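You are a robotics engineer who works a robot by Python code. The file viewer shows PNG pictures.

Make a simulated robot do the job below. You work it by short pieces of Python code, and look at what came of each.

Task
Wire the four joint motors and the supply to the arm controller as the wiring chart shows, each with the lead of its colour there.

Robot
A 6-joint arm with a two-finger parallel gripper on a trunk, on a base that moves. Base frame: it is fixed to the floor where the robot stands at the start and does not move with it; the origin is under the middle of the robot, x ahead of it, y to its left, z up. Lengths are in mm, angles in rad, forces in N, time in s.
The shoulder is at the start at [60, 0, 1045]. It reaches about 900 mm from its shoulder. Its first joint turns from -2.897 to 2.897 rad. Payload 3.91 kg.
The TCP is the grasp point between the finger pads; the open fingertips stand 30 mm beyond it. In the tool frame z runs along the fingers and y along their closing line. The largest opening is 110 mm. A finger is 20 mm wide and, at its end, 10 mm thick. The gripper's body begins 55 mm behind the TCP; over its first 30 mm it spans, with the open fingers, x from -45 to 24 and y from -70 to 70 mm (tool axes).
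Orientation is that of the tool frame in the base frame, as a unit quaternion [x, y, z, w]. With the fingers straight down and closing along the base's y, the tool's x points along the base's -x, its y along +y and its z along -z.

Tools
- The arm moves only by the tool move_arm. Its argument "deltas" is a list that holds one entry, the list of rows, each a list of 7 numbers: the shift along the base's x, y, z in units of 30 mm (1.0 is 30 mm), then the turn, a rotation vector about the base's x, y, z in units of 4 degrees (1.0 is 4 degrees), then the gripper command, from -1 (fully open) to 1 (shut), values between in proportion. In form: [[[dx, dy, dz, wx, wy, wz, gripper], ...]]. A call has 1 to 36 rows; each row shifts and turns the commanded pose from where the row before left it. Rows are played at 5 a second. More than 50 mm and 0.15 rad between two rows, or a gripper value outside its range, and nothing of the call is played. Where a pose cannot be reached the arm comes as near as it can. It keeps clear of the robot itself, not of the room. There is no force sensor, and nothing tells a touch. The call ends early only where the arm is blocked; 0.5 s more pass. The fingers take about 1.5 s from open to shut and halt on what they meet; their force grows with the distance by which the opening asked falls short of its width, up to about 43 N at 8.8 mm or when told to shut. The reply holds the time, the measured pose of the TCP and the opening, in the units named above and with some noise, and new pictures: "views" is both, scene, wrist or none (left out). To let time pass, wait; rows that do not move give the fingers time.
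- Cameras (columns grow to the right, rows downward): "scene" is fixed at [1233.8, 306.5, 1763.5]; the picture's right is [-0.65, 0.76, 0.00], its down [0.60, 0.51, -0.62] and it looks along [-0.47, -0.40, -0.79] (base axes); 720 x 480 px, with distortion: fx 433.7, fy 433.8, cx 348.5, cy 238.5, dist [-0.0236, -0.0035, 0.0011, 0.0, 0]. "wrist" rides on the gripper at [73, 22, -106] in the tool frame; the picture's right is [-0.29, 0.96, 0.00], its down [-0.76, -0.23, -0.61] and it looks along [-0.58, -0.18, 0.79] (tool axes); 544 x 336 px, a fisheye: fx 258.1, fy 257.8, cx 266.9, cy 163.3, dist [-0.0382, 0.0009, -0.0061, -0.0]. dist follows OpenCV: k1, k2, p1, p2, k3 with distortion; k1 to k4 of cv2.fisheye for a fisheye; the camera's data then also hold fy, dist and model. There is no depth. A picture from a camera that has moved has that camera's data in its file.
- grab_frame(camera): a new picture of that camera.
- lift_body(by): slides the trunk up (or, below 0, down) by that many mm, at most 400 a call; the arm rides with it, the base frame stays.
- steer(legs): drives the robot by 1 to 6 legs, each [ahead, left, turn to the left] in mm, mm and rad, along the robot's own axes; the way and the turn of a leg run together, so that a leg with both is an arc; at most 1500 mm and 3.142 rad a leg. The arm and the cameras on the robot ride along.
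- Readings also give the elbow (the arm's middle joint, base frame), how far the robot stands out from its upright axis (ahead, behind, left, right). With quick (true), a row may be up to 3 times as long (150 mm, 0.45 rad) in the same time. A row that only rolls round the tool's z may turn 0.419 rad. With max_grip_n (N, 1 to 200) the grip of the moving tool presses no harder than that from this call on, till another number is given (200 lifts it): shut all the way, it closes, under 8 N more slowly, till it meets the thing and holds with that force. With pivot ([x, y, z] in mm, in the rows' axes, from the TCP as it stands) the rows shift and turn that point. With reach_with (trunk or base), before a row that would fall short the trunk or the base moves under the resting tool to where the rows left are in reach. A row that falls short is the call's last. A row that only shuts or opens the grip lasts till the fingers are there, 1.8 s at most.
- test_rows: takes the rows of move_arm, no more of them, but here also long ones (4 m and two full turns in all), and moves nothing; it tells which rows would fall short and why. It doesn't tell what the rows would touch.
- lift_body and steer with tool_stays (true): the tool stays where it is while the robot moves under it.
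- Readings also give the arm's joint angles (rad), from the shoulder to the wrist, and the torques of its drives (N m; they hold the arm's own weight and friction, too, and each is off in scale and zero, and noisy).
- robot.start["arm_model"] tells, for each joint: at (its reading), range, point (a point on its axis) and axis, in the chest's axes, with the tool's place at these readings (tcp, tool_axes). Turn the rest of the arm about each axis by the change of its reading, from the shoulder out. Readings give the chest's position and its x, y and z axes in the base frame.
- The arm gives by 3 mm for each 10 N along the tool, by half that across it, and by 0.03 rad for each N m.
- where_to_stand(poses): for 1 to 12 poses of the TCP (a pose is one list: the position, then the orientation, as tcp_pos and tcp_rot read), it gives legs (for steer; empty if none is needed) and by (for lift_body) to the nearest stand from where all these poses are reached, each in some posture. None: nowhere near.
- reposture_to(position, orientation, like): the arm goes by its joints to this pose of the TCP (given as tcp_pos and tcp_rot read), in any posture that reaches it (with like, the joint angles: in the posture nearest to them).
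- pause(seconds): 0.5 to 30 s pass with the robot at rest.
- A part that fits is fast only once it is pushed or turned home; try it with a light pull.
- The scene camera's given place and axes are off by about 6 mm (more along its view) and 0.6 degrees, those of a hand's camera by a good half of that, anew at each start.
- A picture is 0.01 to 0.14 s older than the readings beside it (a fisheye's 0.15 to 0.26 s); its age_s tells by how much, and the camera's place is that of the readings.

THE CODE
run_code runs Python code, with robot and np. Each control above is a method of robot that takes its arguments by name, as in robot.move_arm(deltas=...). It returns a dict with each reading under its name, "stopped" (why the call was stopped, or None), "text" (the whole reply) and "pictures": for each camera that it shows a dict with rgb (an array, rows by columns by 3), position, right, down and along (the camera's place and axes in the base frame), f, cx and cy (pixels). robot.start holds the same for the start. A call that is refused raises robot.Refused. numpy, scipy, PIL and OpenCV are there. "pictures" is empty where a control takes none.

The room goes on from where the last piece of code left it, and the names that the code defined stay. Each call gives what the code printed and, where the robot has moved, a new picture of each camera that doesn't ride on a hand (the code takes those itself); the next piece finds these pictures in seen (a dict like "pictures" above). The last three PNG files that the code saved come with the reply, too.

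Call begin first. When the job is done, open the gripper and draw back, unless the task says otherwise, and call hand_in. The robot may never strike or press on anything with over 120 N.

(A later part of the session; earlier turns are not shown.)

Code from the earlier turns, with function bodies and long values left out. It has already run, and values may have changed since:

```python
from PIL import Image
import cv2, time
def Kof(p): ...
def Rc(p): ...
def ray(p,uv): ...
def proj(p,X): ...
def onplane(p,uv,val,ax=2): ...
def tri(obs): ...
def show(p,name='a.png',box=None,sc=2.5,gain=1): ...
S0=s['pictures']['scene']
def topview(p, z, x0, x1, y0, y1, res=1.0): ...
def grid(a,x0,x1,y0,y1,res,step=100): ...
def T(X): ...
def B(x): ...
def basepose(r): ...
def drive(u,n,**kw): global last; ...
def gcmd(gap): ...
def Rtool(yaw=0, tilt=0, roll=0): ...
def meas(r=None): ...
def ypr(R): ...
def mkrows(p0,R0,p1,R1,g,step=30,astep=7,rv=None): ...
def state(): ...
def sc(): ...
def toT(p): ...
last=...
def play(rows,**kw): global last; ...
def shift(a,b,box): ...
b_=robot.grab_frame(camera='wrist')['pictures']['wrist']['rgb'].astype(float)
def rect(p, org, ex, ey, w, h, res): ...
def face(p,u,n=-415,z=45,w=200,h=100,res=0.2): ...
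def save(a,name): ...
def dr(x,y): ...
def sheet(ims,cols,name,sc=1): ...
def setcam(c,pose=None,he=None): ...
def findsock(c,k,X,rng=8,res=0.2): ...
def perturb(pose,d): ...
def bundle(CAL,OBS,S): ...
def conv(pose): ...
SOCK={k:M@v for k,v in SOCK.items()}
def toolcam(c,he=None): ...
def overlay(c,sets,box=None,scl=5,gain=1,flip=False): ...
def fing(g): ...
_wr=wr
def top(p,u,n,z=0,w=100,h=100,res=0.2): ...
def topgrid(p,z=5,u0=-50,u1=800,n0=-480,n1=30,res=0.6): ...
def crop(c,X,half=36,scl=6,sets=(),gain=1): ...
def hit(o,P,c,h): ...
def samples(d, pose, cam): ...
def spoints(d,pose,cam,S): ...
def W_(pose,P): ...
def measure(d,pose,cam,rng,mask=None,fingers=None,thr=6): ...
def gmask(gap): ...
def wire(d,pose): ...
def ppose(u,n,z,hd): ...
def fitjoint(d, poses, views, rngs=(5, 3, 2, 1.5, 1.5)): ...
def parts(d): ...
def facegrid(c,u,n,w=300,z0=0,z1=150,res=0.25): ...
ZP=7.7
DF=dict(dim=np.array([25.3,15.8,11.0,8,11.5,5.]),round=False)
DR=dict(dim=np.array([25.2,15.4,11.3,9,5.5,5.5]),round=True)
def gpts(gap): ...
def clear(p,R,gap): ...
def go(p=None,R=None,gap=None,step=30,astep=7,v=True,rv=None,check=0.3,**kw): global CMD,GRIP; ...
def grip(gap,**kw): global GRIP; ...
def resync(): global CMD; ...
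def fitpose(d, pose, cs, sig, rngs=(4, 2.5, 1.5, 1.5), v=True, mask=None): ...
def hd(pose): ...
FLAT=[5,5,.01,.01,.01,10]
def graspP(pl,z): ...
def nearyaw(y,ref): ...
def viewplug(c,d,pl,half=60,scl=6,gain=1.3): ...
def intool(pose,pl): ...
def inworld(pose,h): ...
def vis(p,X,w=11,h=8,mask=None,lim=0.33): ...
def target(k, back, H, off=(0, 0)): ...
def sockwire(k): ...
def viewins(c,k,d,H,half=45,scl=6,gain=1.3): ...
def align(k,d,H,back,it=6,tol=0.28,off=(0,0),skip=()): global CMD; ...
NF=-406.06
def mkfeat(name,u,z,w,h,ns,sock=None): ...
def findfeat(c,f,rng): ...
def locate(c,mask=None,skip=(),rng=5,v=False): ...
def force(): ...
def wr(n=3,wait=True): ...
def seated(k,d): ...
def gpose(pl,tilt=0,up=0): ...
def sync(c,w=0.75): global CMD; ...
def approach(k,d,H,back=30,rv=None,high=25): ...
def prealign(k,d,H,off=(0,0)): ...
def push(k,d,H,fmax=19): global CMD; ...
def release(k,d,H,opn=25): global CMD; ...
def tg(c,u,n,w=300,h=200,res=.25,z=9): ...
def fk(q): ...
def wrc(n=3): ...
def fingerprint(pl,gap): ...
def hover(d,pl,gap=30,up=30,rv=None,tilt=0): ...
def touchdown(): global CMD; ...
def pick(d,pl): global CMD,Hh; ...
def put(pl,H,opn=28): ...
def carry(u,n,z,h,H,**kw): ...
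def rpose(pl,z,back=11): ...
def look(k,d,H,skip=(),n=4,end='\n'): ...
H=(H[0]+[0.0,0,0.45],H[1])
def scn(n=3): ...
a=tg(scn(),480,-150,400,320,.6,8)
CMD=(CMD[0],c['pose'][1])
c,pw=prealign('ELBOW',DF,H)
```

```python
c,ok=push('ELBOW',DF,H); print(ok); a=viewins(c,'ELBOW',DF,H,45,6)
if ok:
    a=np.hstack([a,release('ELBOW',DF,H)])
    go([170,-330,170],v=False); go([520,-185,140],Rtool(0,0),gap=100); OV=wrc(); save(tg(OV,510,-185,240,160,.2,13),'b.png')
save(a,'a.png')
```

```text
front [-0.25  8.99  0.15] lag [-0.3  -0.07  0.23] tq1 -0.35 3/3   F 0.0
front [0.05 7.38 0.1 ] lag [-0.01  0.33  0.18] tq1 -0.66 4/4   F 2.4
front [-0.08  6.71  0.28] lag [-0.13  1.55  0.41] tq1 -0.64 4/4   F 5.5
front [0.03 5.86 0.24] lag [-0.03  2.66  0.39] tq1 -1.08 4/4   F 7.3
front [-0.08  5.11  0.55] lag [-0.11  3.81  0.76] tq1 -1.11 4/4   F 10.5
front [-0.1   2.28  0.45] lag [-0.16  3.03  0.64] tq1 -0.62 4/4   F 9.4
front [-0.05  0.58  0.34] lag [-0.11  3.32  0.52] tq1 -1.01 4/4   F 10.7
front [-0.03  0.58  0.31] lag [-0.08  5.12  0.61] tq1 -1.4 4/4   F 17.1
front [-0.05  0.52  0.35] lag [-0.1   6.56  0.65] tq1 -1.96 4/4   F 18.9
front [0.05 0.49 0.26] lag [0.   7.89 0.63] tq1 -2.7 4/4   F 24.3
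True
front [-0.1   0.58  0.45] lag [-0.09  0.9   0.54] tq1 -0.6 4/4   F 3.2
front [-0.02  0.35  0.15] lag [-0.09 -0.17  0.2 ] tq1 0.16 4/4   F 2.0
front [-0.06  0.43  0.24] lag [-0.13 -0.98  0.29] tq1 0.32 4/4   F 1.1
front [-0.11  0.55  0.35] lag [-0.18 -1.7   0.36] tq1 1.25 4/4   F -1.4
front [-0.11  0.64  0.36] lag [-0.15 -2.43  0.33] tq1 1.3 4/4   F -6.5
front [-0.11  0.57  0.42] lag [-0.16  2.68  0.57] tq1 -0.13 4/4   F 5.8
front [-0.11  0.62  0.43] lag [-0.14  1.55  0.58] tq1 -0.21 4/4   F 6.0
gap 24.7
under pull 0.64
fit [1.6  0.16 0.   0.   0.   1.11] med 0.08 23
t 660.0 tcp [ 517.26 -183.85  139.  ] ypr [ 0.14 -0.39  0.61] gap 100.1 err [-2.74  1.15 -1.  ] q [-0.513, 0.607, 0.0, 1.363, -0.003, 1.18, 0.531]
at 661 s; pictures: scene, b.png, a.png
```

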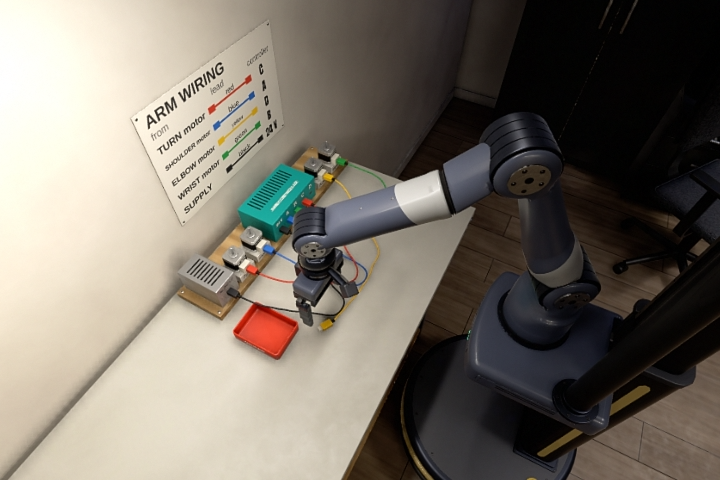

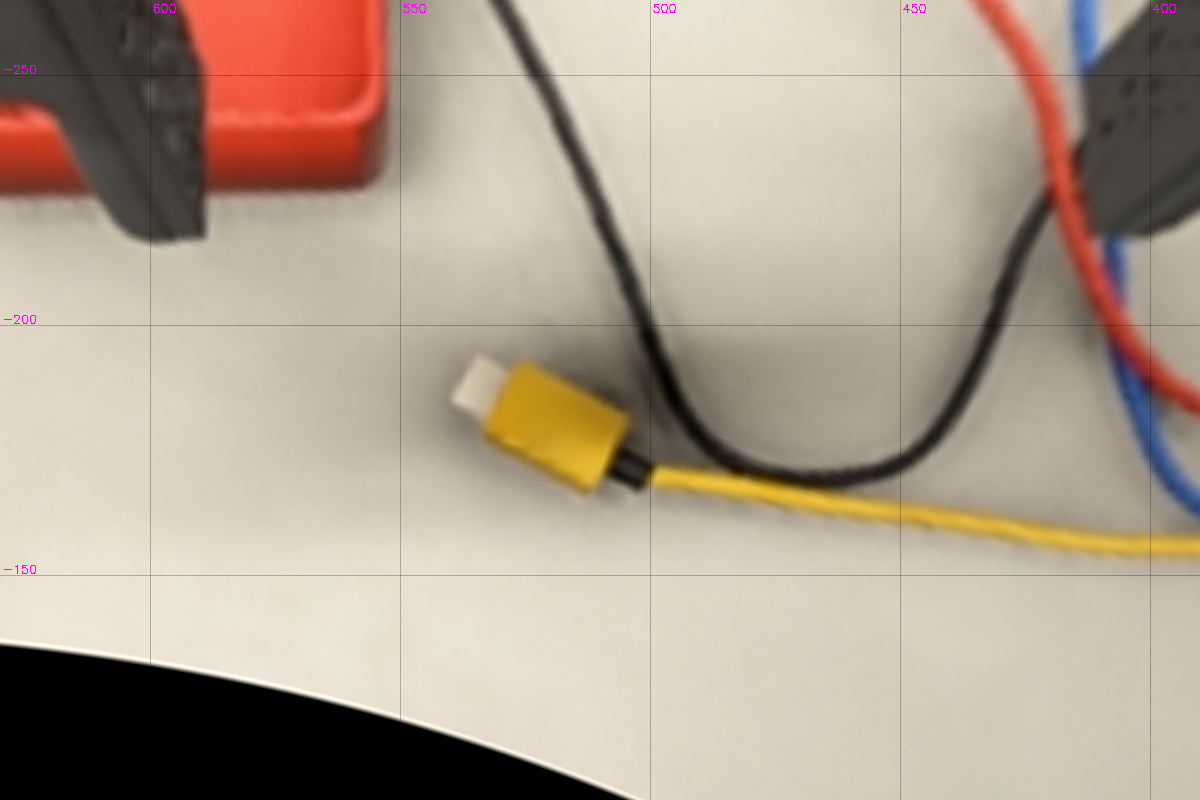

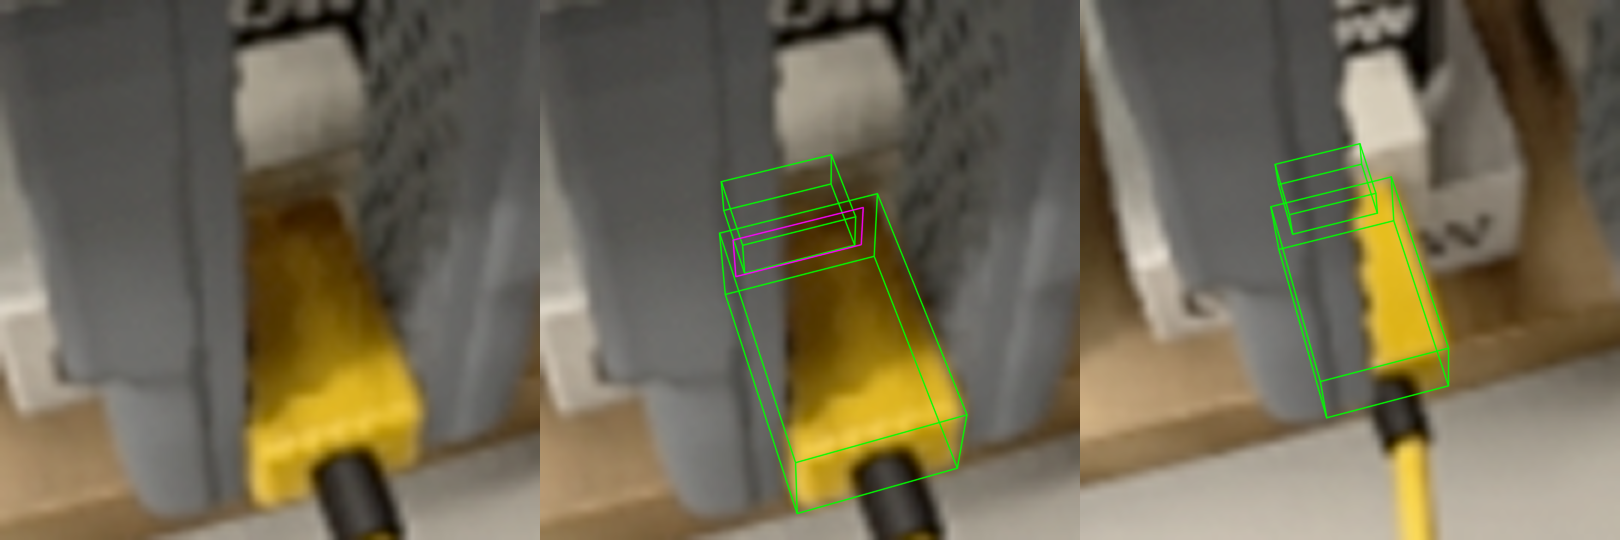

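```python
CMD=(CMD[0],Rtool(*(ypr(CMD[1])+[0.15,-0.3,0.35])))
pl=fitpose(DF,ppose(529,-186,ZP,-27),[OV],FLAT,rngs=(2,1.5))
pl,a=hover(DF,pl,25); save(a,'c.png')
p,R=gpose(pl,0,0); ax=pl[1][:,0]
go(p+ax*13+[0,0,14],R,v=False,step=10); c=wrc(); pl=fitpose(DF,pl,[c],FLAT,rngs=(2.5,1.5,1.5)); p,R=gpose(pl,0,0)
go(p+ax*13+[0,0,0.3],R,step=5); print(last['joint torques']); go(p+ax*0.7+[0,0,0.3],R,step=3); print(last['joint torques']); c=wrc(); pl=fitpose(DF,pl,[c],FLAT,rngs=(2.5,1.5,1.5))
save(viewplug(c,DF,pl,70,5),'a.png')
```

```text
fit [ 0.79 -0.06 -0.    0.    0.   -0.74] med 0.09 57
fit [ 1.73 -0.82 -0.   -0.   -0.   -0.18] med 0.19 49
plug [ 530.83 -187.94    7.7 ] -27.918921124520576 q [-0.515, 0.703, 0.0, 1.47, -0.002, 0.965, -0.553] read-cmd [-1.7  1.8 -0.9]
fit [-0.59  0.01 -0.   -0.   -0.   -0.31] med 0.2 57
t 666.9 tcp [ 527.46 -185.85   34.2 ] ypr [61.57 -0.    0.  ] gap 24.8 err [-2.    1.27  0.3 ] q [-0.529, 0.782, 0.0, 1.438, -0.002, 0.922, -0.529]
[0.22, -17.71, 0.28, -4.9, 0.02, -0.06, -0.03]
t 668.2 tcp [ 517.75 -179.97   33.6 ] ypr [61.57 -0.    0.  ] gap 24.8 err [-0.85  1.39 -0.3 ] q [-0.515, 0.763, 0.0, 1.475, -0.002, 0.902, -0.543]
[-0.26, -16.94, 0.31, -5.14, 0.0, 0.11, 0.01]
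fit [-0.45  0.79  0.    0.    0.   -0.29] med 0.16 46
at 669 s; pictures: scene, c.png, a.png
```

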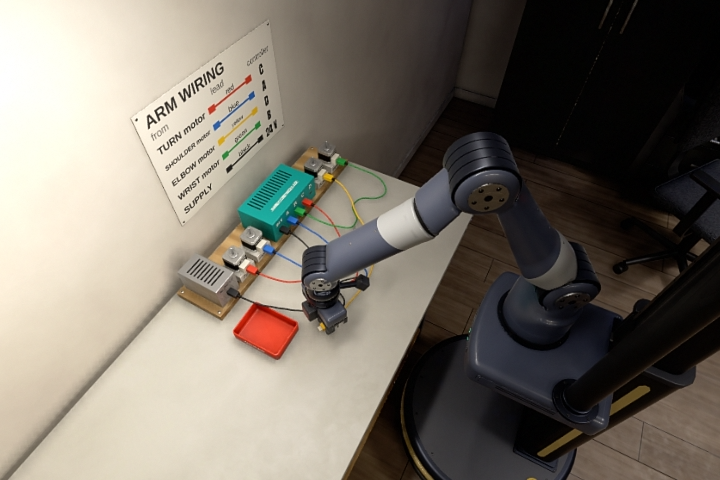

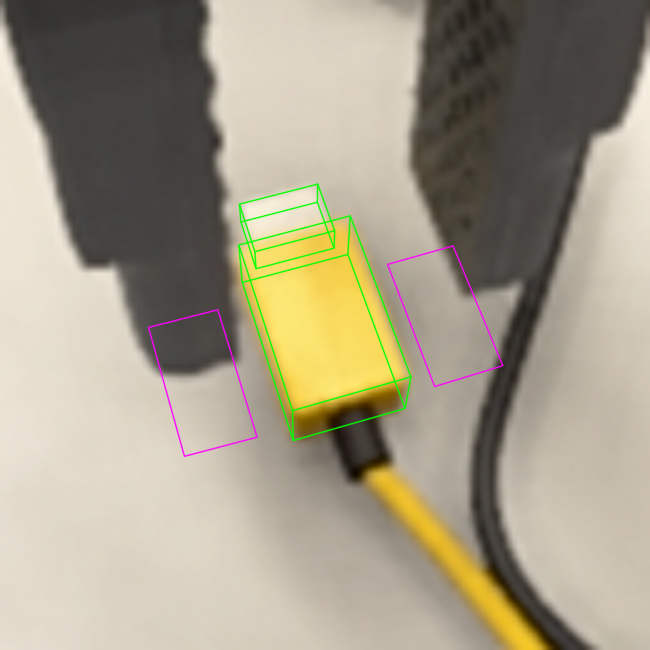

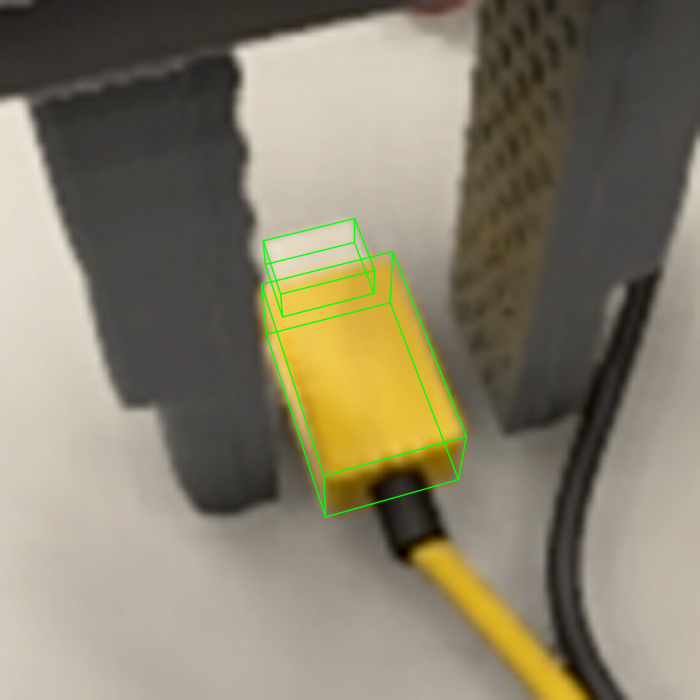

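```python
go(*gpose(pl,0,1.2),v=False)
assert touchdown()
c0=_wr(3,True); c0=setcam(c0,(np.array([*CMD[0][:2],31.9]),c0['tcp'][1])); pl=fitpose(DF,pl,[c0],FLAT,rngs=(2.5,1.5,1.5))
Hh=intool(c0['pose'],pl); print(Hh[0]); grip(0); H=(np.array([Hh[0][0],0,Hh[0][2]+0.45]),np.diag([-1.,1,-1]))
CMD=(np.array([*CMD[0][:2],31.0]),CMD[1]); go(CMD[0]+[0,0,12],step=6,v=False,check=None)
carry(520,-160,40,-25,H); carry(470,-130,70,-35,H); c=wrc(); save(viewplug(c,DF,inworld(c['pose'],H),45,6),'a.png')
```

```text
touch at 30.799999999999997 read 31.799999999999955 dt 1.45
fit [ 0.56 -0.53 -0.    0.    0.    0.19] med 0.11 46
[-14.55  -0.51  24.21]
gap 14.7
at 678 s; pictures: scene, a.png
```

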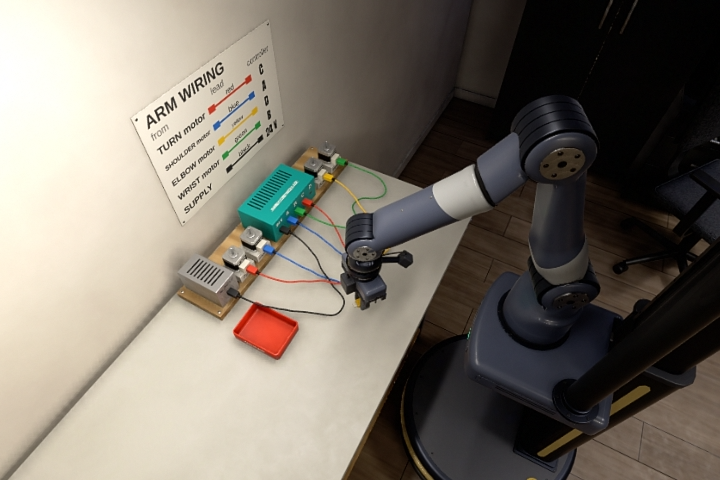

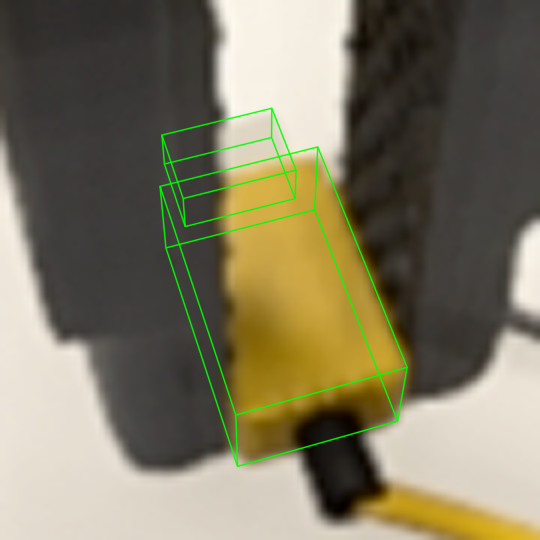

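```python
carry(430,-230,100,-50,H); carry(320,-320,110,-75,H); carry(225,-365,100,-90,H)
c=approach('D',DF,H,high=25,back=26); print(ypr(c['pose'][1])); show(c['rgb'][::-1,::-1],'b.png',sc=2.2)
c,pw=prealign('D',DF,H); print(ypr(c['pose'][1])); save(viewins(c,'D',DF,H,60,5),'a.png')
```

```text
front [-0.73 26.57 -0.16] lag [-0.75  0.43 -0.08] tq1 -0.38 2/2
[-0.02 -0.32 -0.05]
front [-1.96 14.16  0.87] lag [-1.96  1.52  0.95] tq1 -0.35 2/2
front [ 0.72 10.62 -0.04] lag [ 0.9  -0.25 -0.16] tq1 -0.3 2/2
front [ 0.63 10.35  0.08] lag [ 0.55 -0.26  0.11] tq1 -0.17 2/2
front [-0.41  9.95  0.08] lag [-0.28 -0.2  -0.12] tq1 -0.38 2/2
front [ 0.04 10.53 -0.53] lag [ 0.06  0.58 -0.61] tq1 -0.36 2/2
tip error [ 0.01  2.53 -0.51]
[-0.17  0.13  0.35]
at 692 s; pictures: scene, b.png, a.png
```

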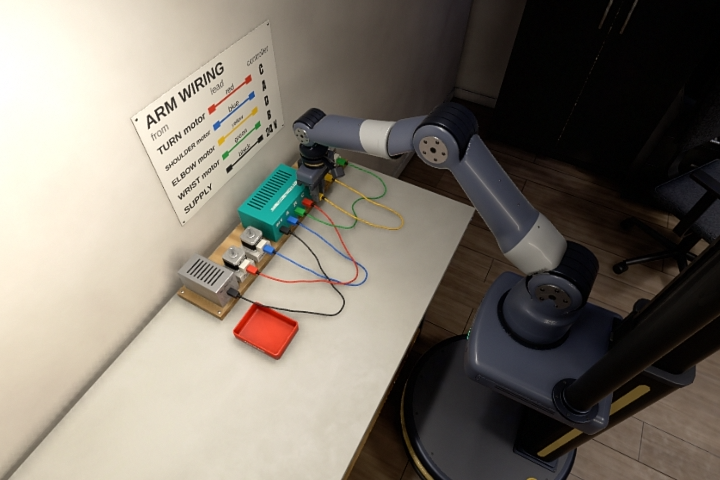

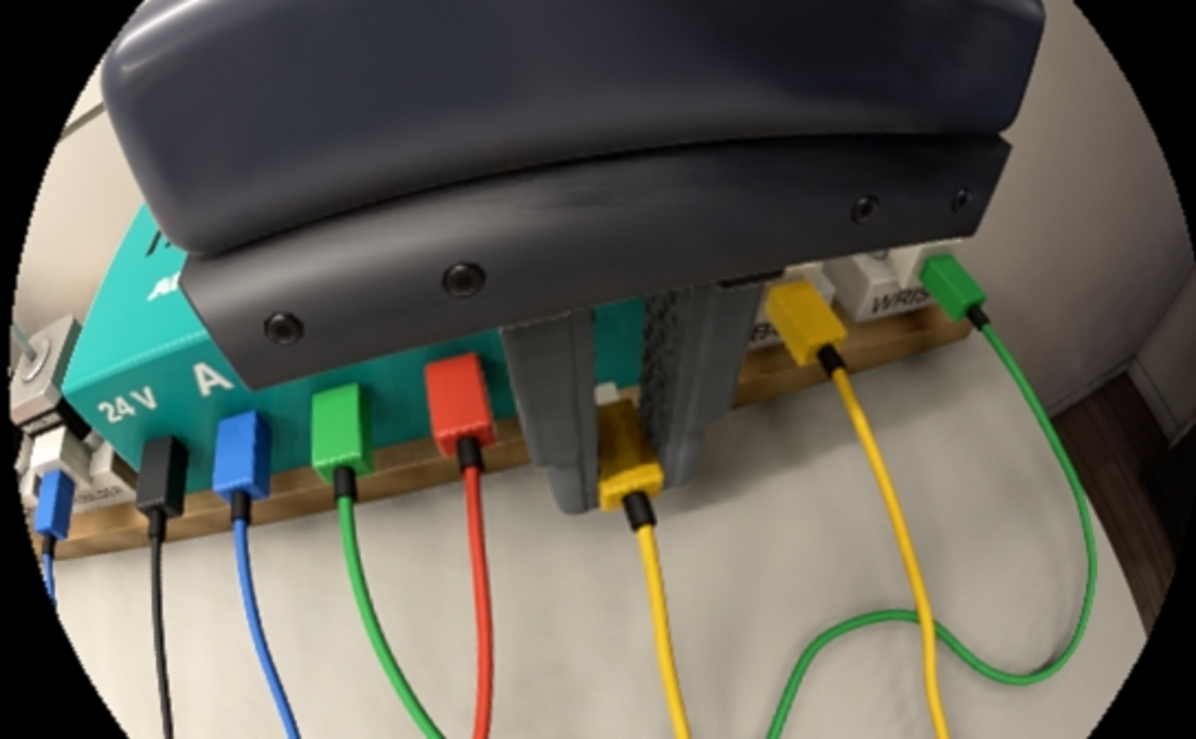

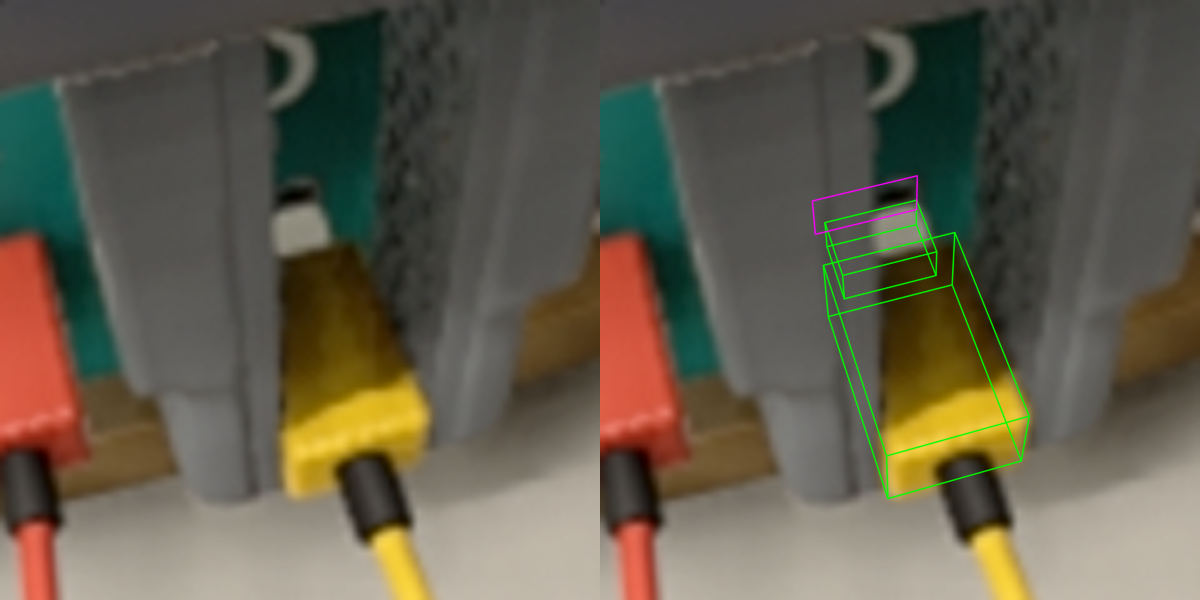

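```python
go(CMD[0]+[0,0,0.3],v=False); c,pw=look('D',DF,H)
c,ok=push('D',DF,H); print(ok); a=viewins(c,'D',DF,H,45,6); save(a,'a.png')
```

```text
front [-0.   10.56 -0.57] lag [-0.04  0.03 -0.34] tq1 -0.4 2/2
front [0.03 8.14 0.22] lag [ 0.   -0.31  0.41] tq1 -0.29 3/3   F -0.5
front [0.15 6.6  0.15] lag [ 0.14 -0.04  0.44] tq1 -0.33 4/4   F 2.5
front [-0.    5.96  0.43] lag [-0.02  1.32  0.72] tq1 -1.32 4/4   F 4.9
front [0.17 4.61 0.07] lag [0.04 1.92 0.4 ] tq1 -1.01 5/5   F 7.4
front [0.2  3.85 0.2 ] lag [0.07 3.08 0.57] tq1 -0.6 5/5   F 10.3
front [0.28 0.97 0.17] lag [0.19 2.28 0.5 ] tq1 -1.07 5/5   F 8.9
front [ 0.22 -0.44  0.2 ] lag [0.09 2.76 0.59] tq1 -0.74 6/6   F 10.7
front [ 0.24 -0.43  0.22] lag [0.13 4.59 0.72] tq1 -1.31 6/6   F 13.9
front [ 0.24 -0.56  0.2 ] lag [0.14 5.92 0.72] tq1 -1.77 6/6   F 20.5
True
at 701 s; pictures: scene, a.png
```

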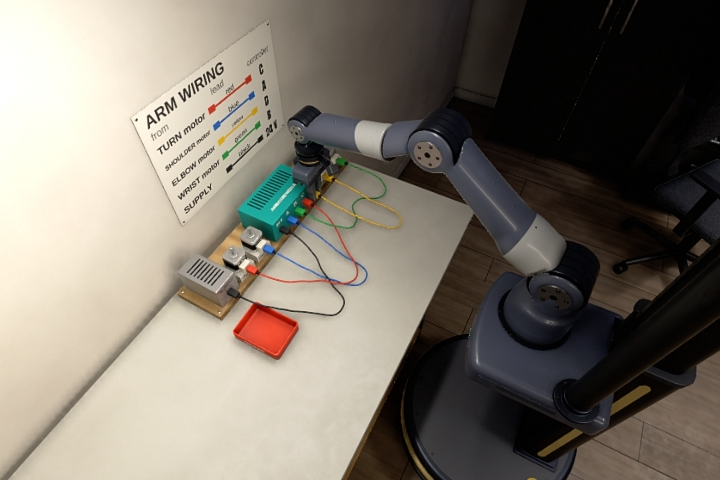

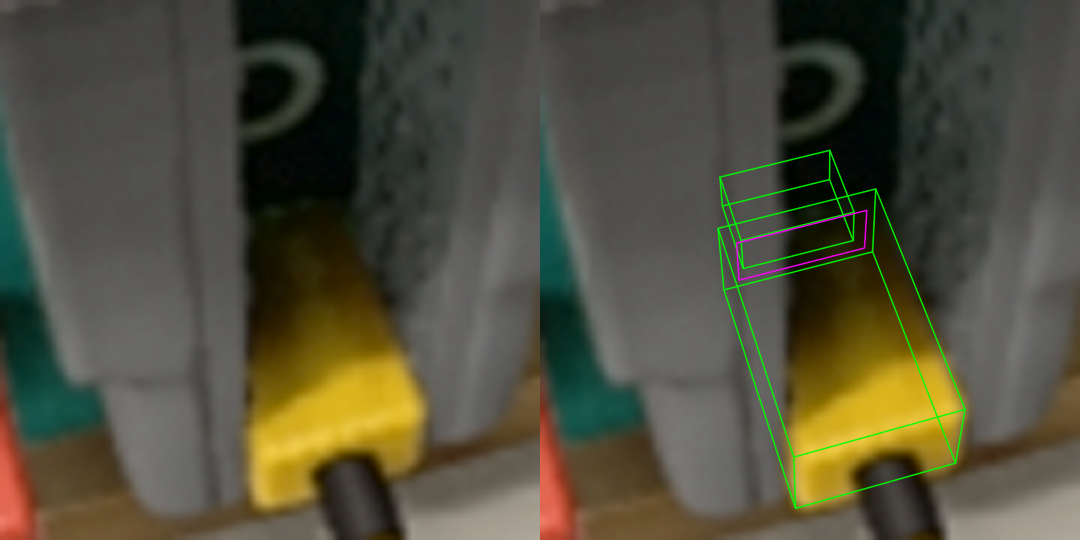

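```python
a=release('D',DF,H)
go([*CMD[0][:2],160],v=False); ims=[]
def insp(u,ks,n=-395):
    go([u,n,150],Rtool(0,0),gap=110,v=False); c=locate(wr(5))
    for k in ks:
        d=DR if k in('V','SUPPLY') else DF; st=ppose(*SOCK[k],-90); f_=fitpose(d,st,[c],[3,1,.01,.01,.01,3],rngs=(2,1.5),v=False)
        print(k,'gap to face',round(f_[0][1]-SOCK[k][1],2),'heading',round(hd(f_),1),c['used'])
        im=top(c,SOCK[k][0],-395,59,44,64,0.16).copy(); y=int((NF+395+32)/0.16); im[y,:30]=(255,0,255); im[y,-30:]=(255,0,255); cv2.putText(im,k,(5,20),0,0.7,(255,255,255),2); ims.append(im)
    return c
go([200,-330,170],gap=110,v=False)
insp(105,['WRIST','ELBOW'],-385); insp(235,['D','C']); c=insp(325,['B','A','V']); show(c['rgb'][::-1,::-1],'b.png',sc=2.4)
go([330,-280,200],v=False); drive(450,300); CMD=meas()
insp(465,['SHOULDER','TURN'],-385); insp(560,['SUPPLY'],-380)
sheet(ims[::-1],5,'a.png')
```

```text
front [ 0.23 -0.6   0.17] lag [ 0.11 -0.06  0.42] tq1 -0.79 6/6   F 2.8
front [ 0.23 -0.52  0.2 ] lag [ 0.11 -0.85  0.42] tq1 0.08 6/6   F 0.1
front [ 0.23 -0.55  0.19] lag [ 0.12 -1.64  0.33] tq1 -0.1 6/6   F -3.5
front [ 0.23 -0.51  0.21] lag [0.1  3.41 0.64] tq1 -0.77 6/6   F 12.2
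front [ 0.24 -0.53  0.19] lag [0.13 0.44 0.48] tq1 -0.82 6/6   F 3.6
gap 24.7
under pull -0.55
fit [ 1.14  0.2   0.   -0.    0.    0.44] med 0.12 23
WRIST gap to face -0.36 heading -90.8 5/5
ELBOW gap to face 0.25 heading -88.4 5/5
D gap to face -0.37 heading -90.1 5/6
C gap to face -0.1 heading -90.0 5/6
B gap to face 0.09 heading -89.8 4/5
A gap to face 0.18 heading -92.3 4/5
V gap to face -0.73 heading -91.1 4/5
base [449.03 301.16] -89.0390462086673 None
SHOULDER gap to face -0.5 heading -90.7 7/7
TURN gap to face -0.76 heading -90.3 7/7
SUPPLY gap to face -0.45 heading -89.5 6/7
at 725 s; pictures: scene, b.png, a.png
```

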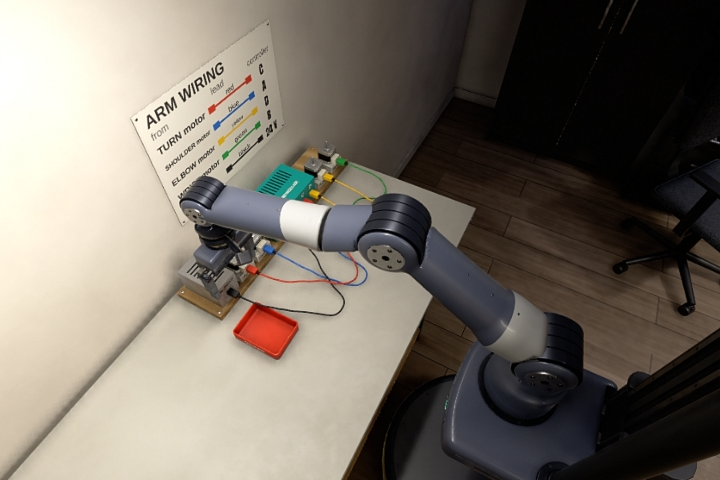

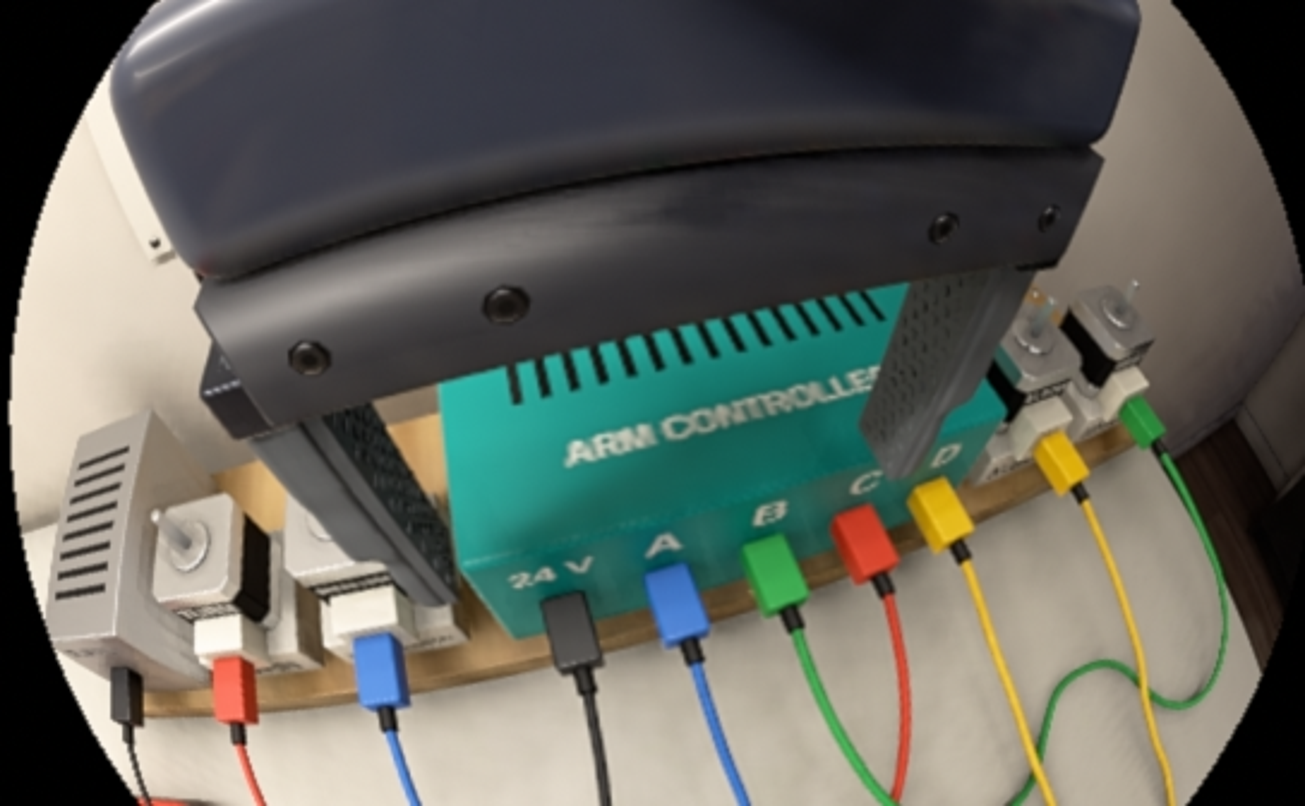

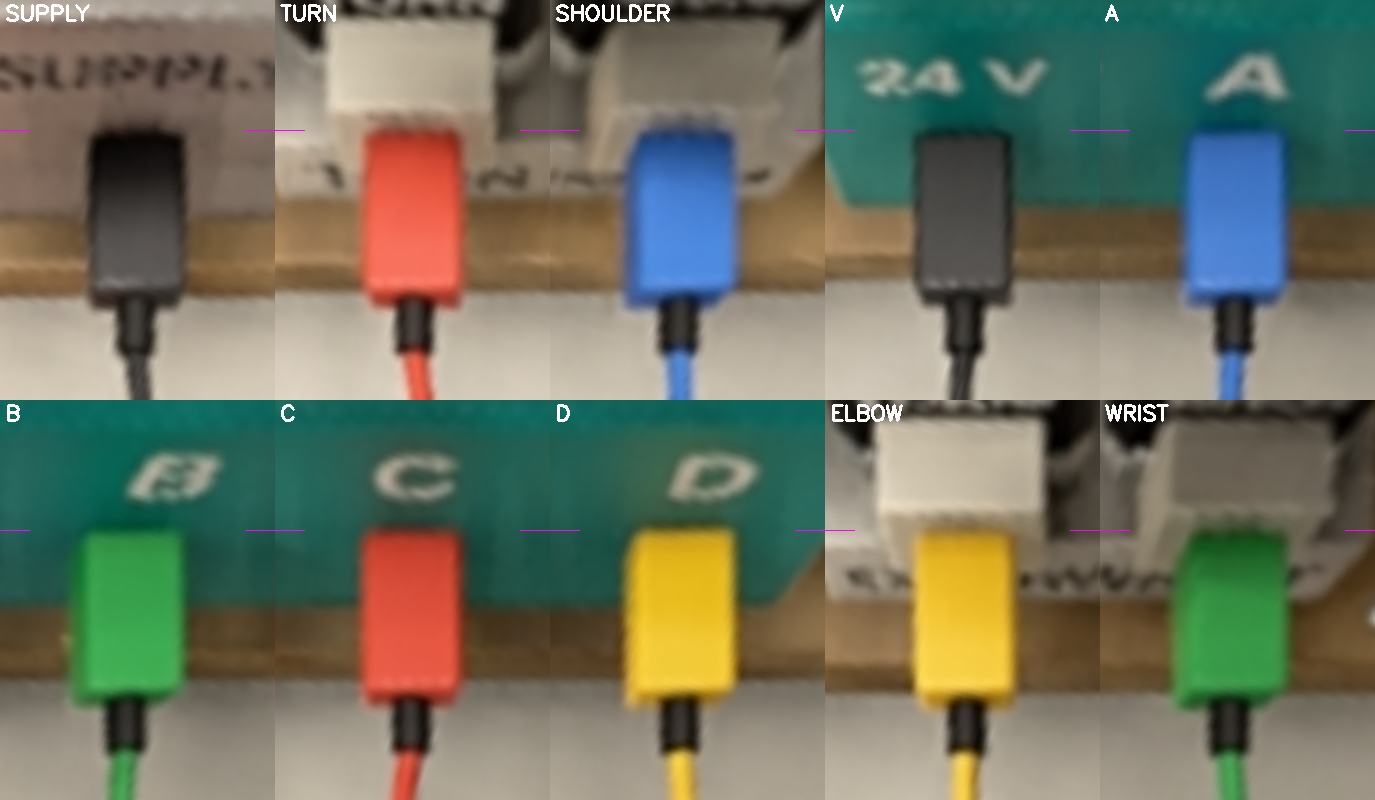

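```python
go([520,-300,230],v=False); go([330,-120,300],Rtool(0,25),gap=110); c=wr(5); show(c['rgb'][::-1,::-1],'b.png',sc=2.4)
go([250,40,300],Rtool(0,0)); last=robot.pause(seconds=5)
sp=scn(); A=Image.fromarray(np.hstack([S0['rgb'][90:400,120:480],sp['rgb'][90:400,120:480]])); A.resize((1584,682),Image.LANCZOS).save('a.png')
print('tray shift px',shift(S0,sp,(228,315,290,365)),'gap',last['finger_gap'])
```

```text
t 729.7 tcp [ 329.68 -121.45  300.8 ] ypr [-0.07 25.21  0.01] gap 110.0 err [-0.32 -1.45  0.8 ] q [0.422, -0.003, 0.0, 1.676, 0.192, 1.068, -0.463]
t 731.9 tcp [249.17  37.95 300.7 ] ypr [0.14 0.14 0.18] gap 110.0 err [-0.83 -2.05  0.7 ] q [0.794, -0.058, 0.0, 1.667, 0.0, 1.529, -0.78]
tray shift px [ 0.01 -0.03] gap 110.0
at 737 s; pictures: scene, b.png, a.png
```

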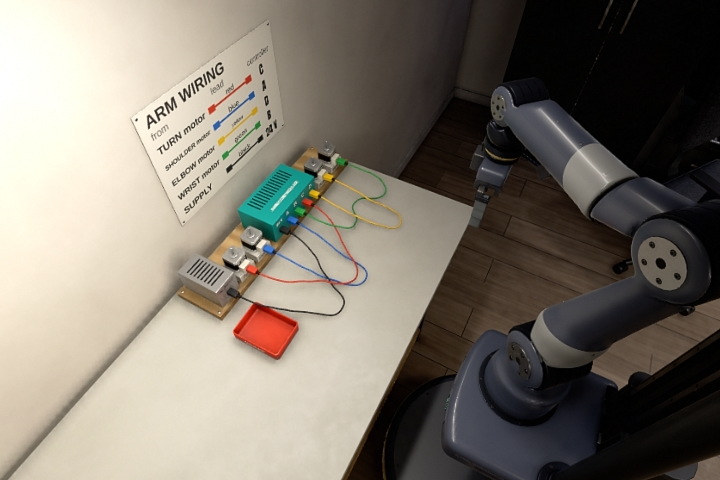

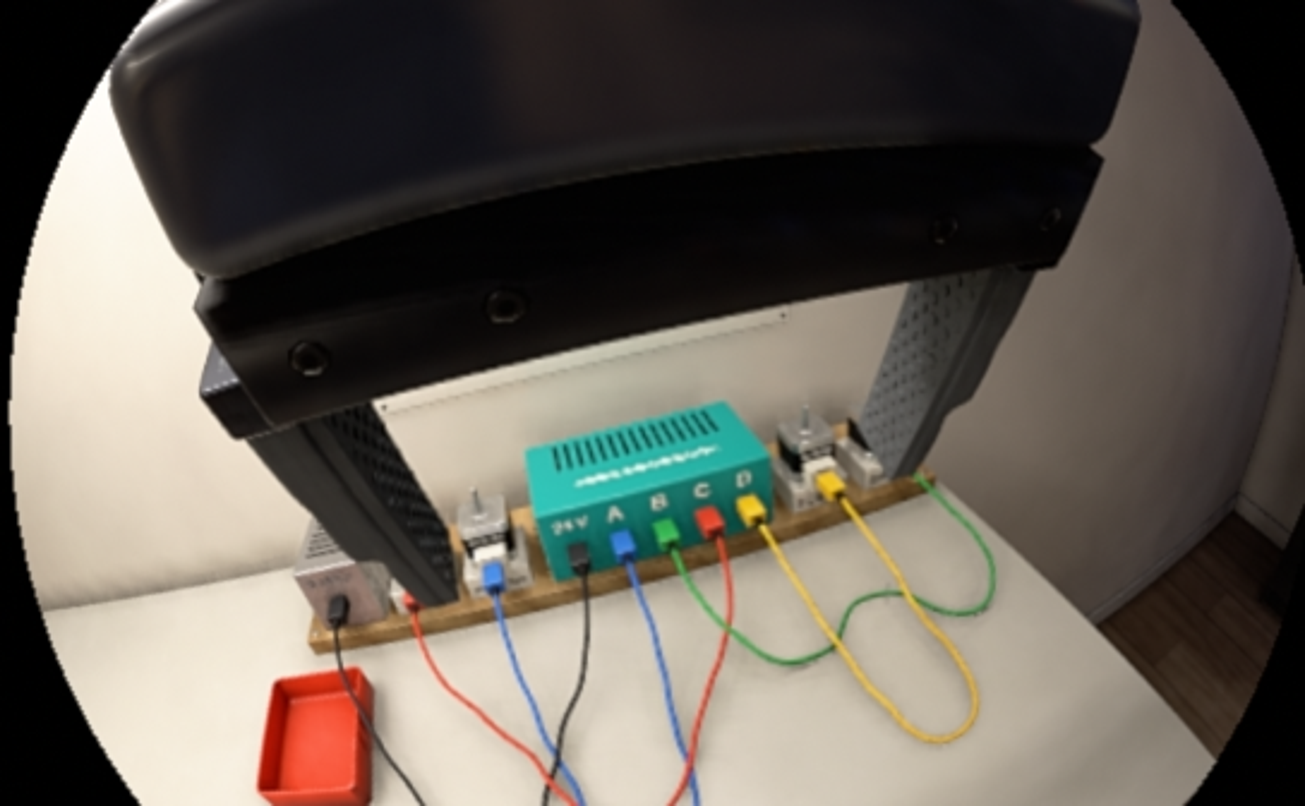

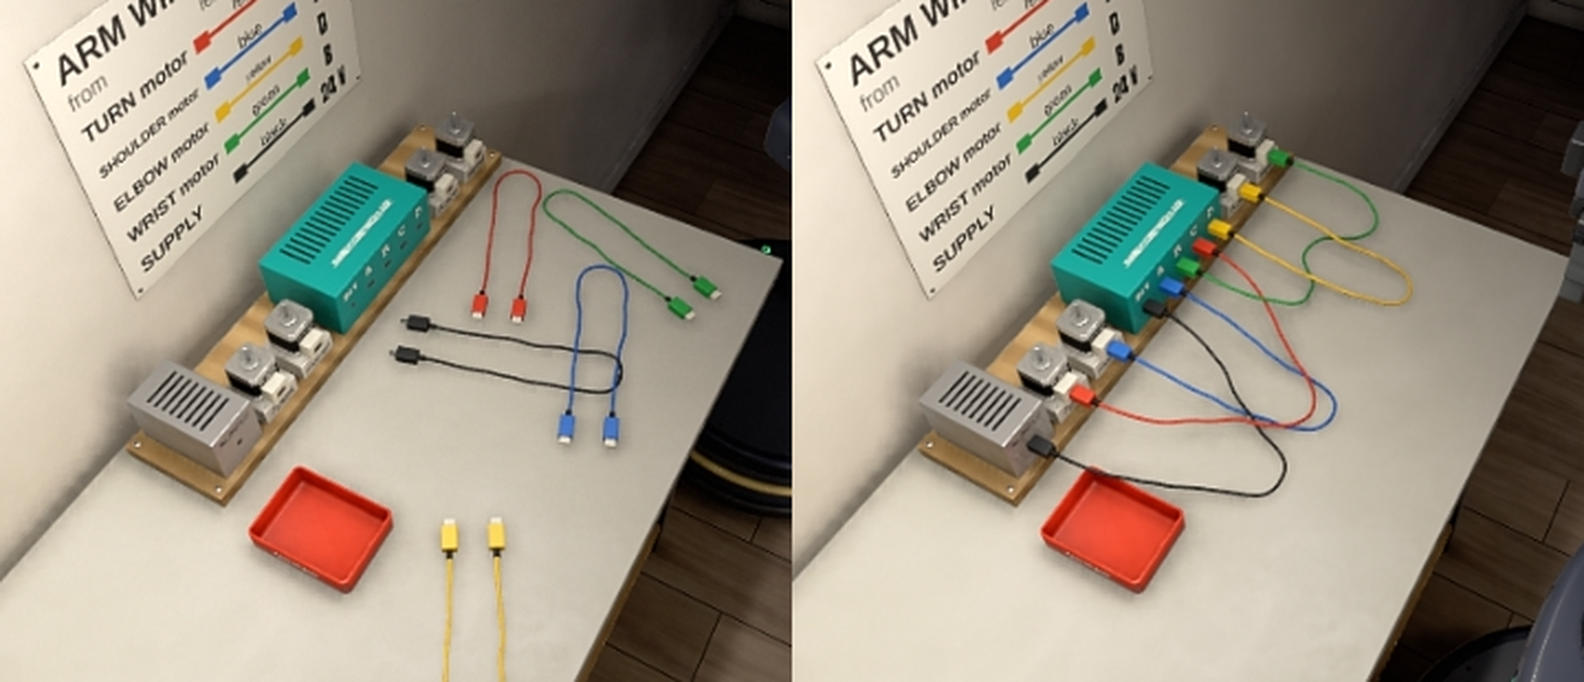

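Request:
hand_in()

```text
Handed in.
```

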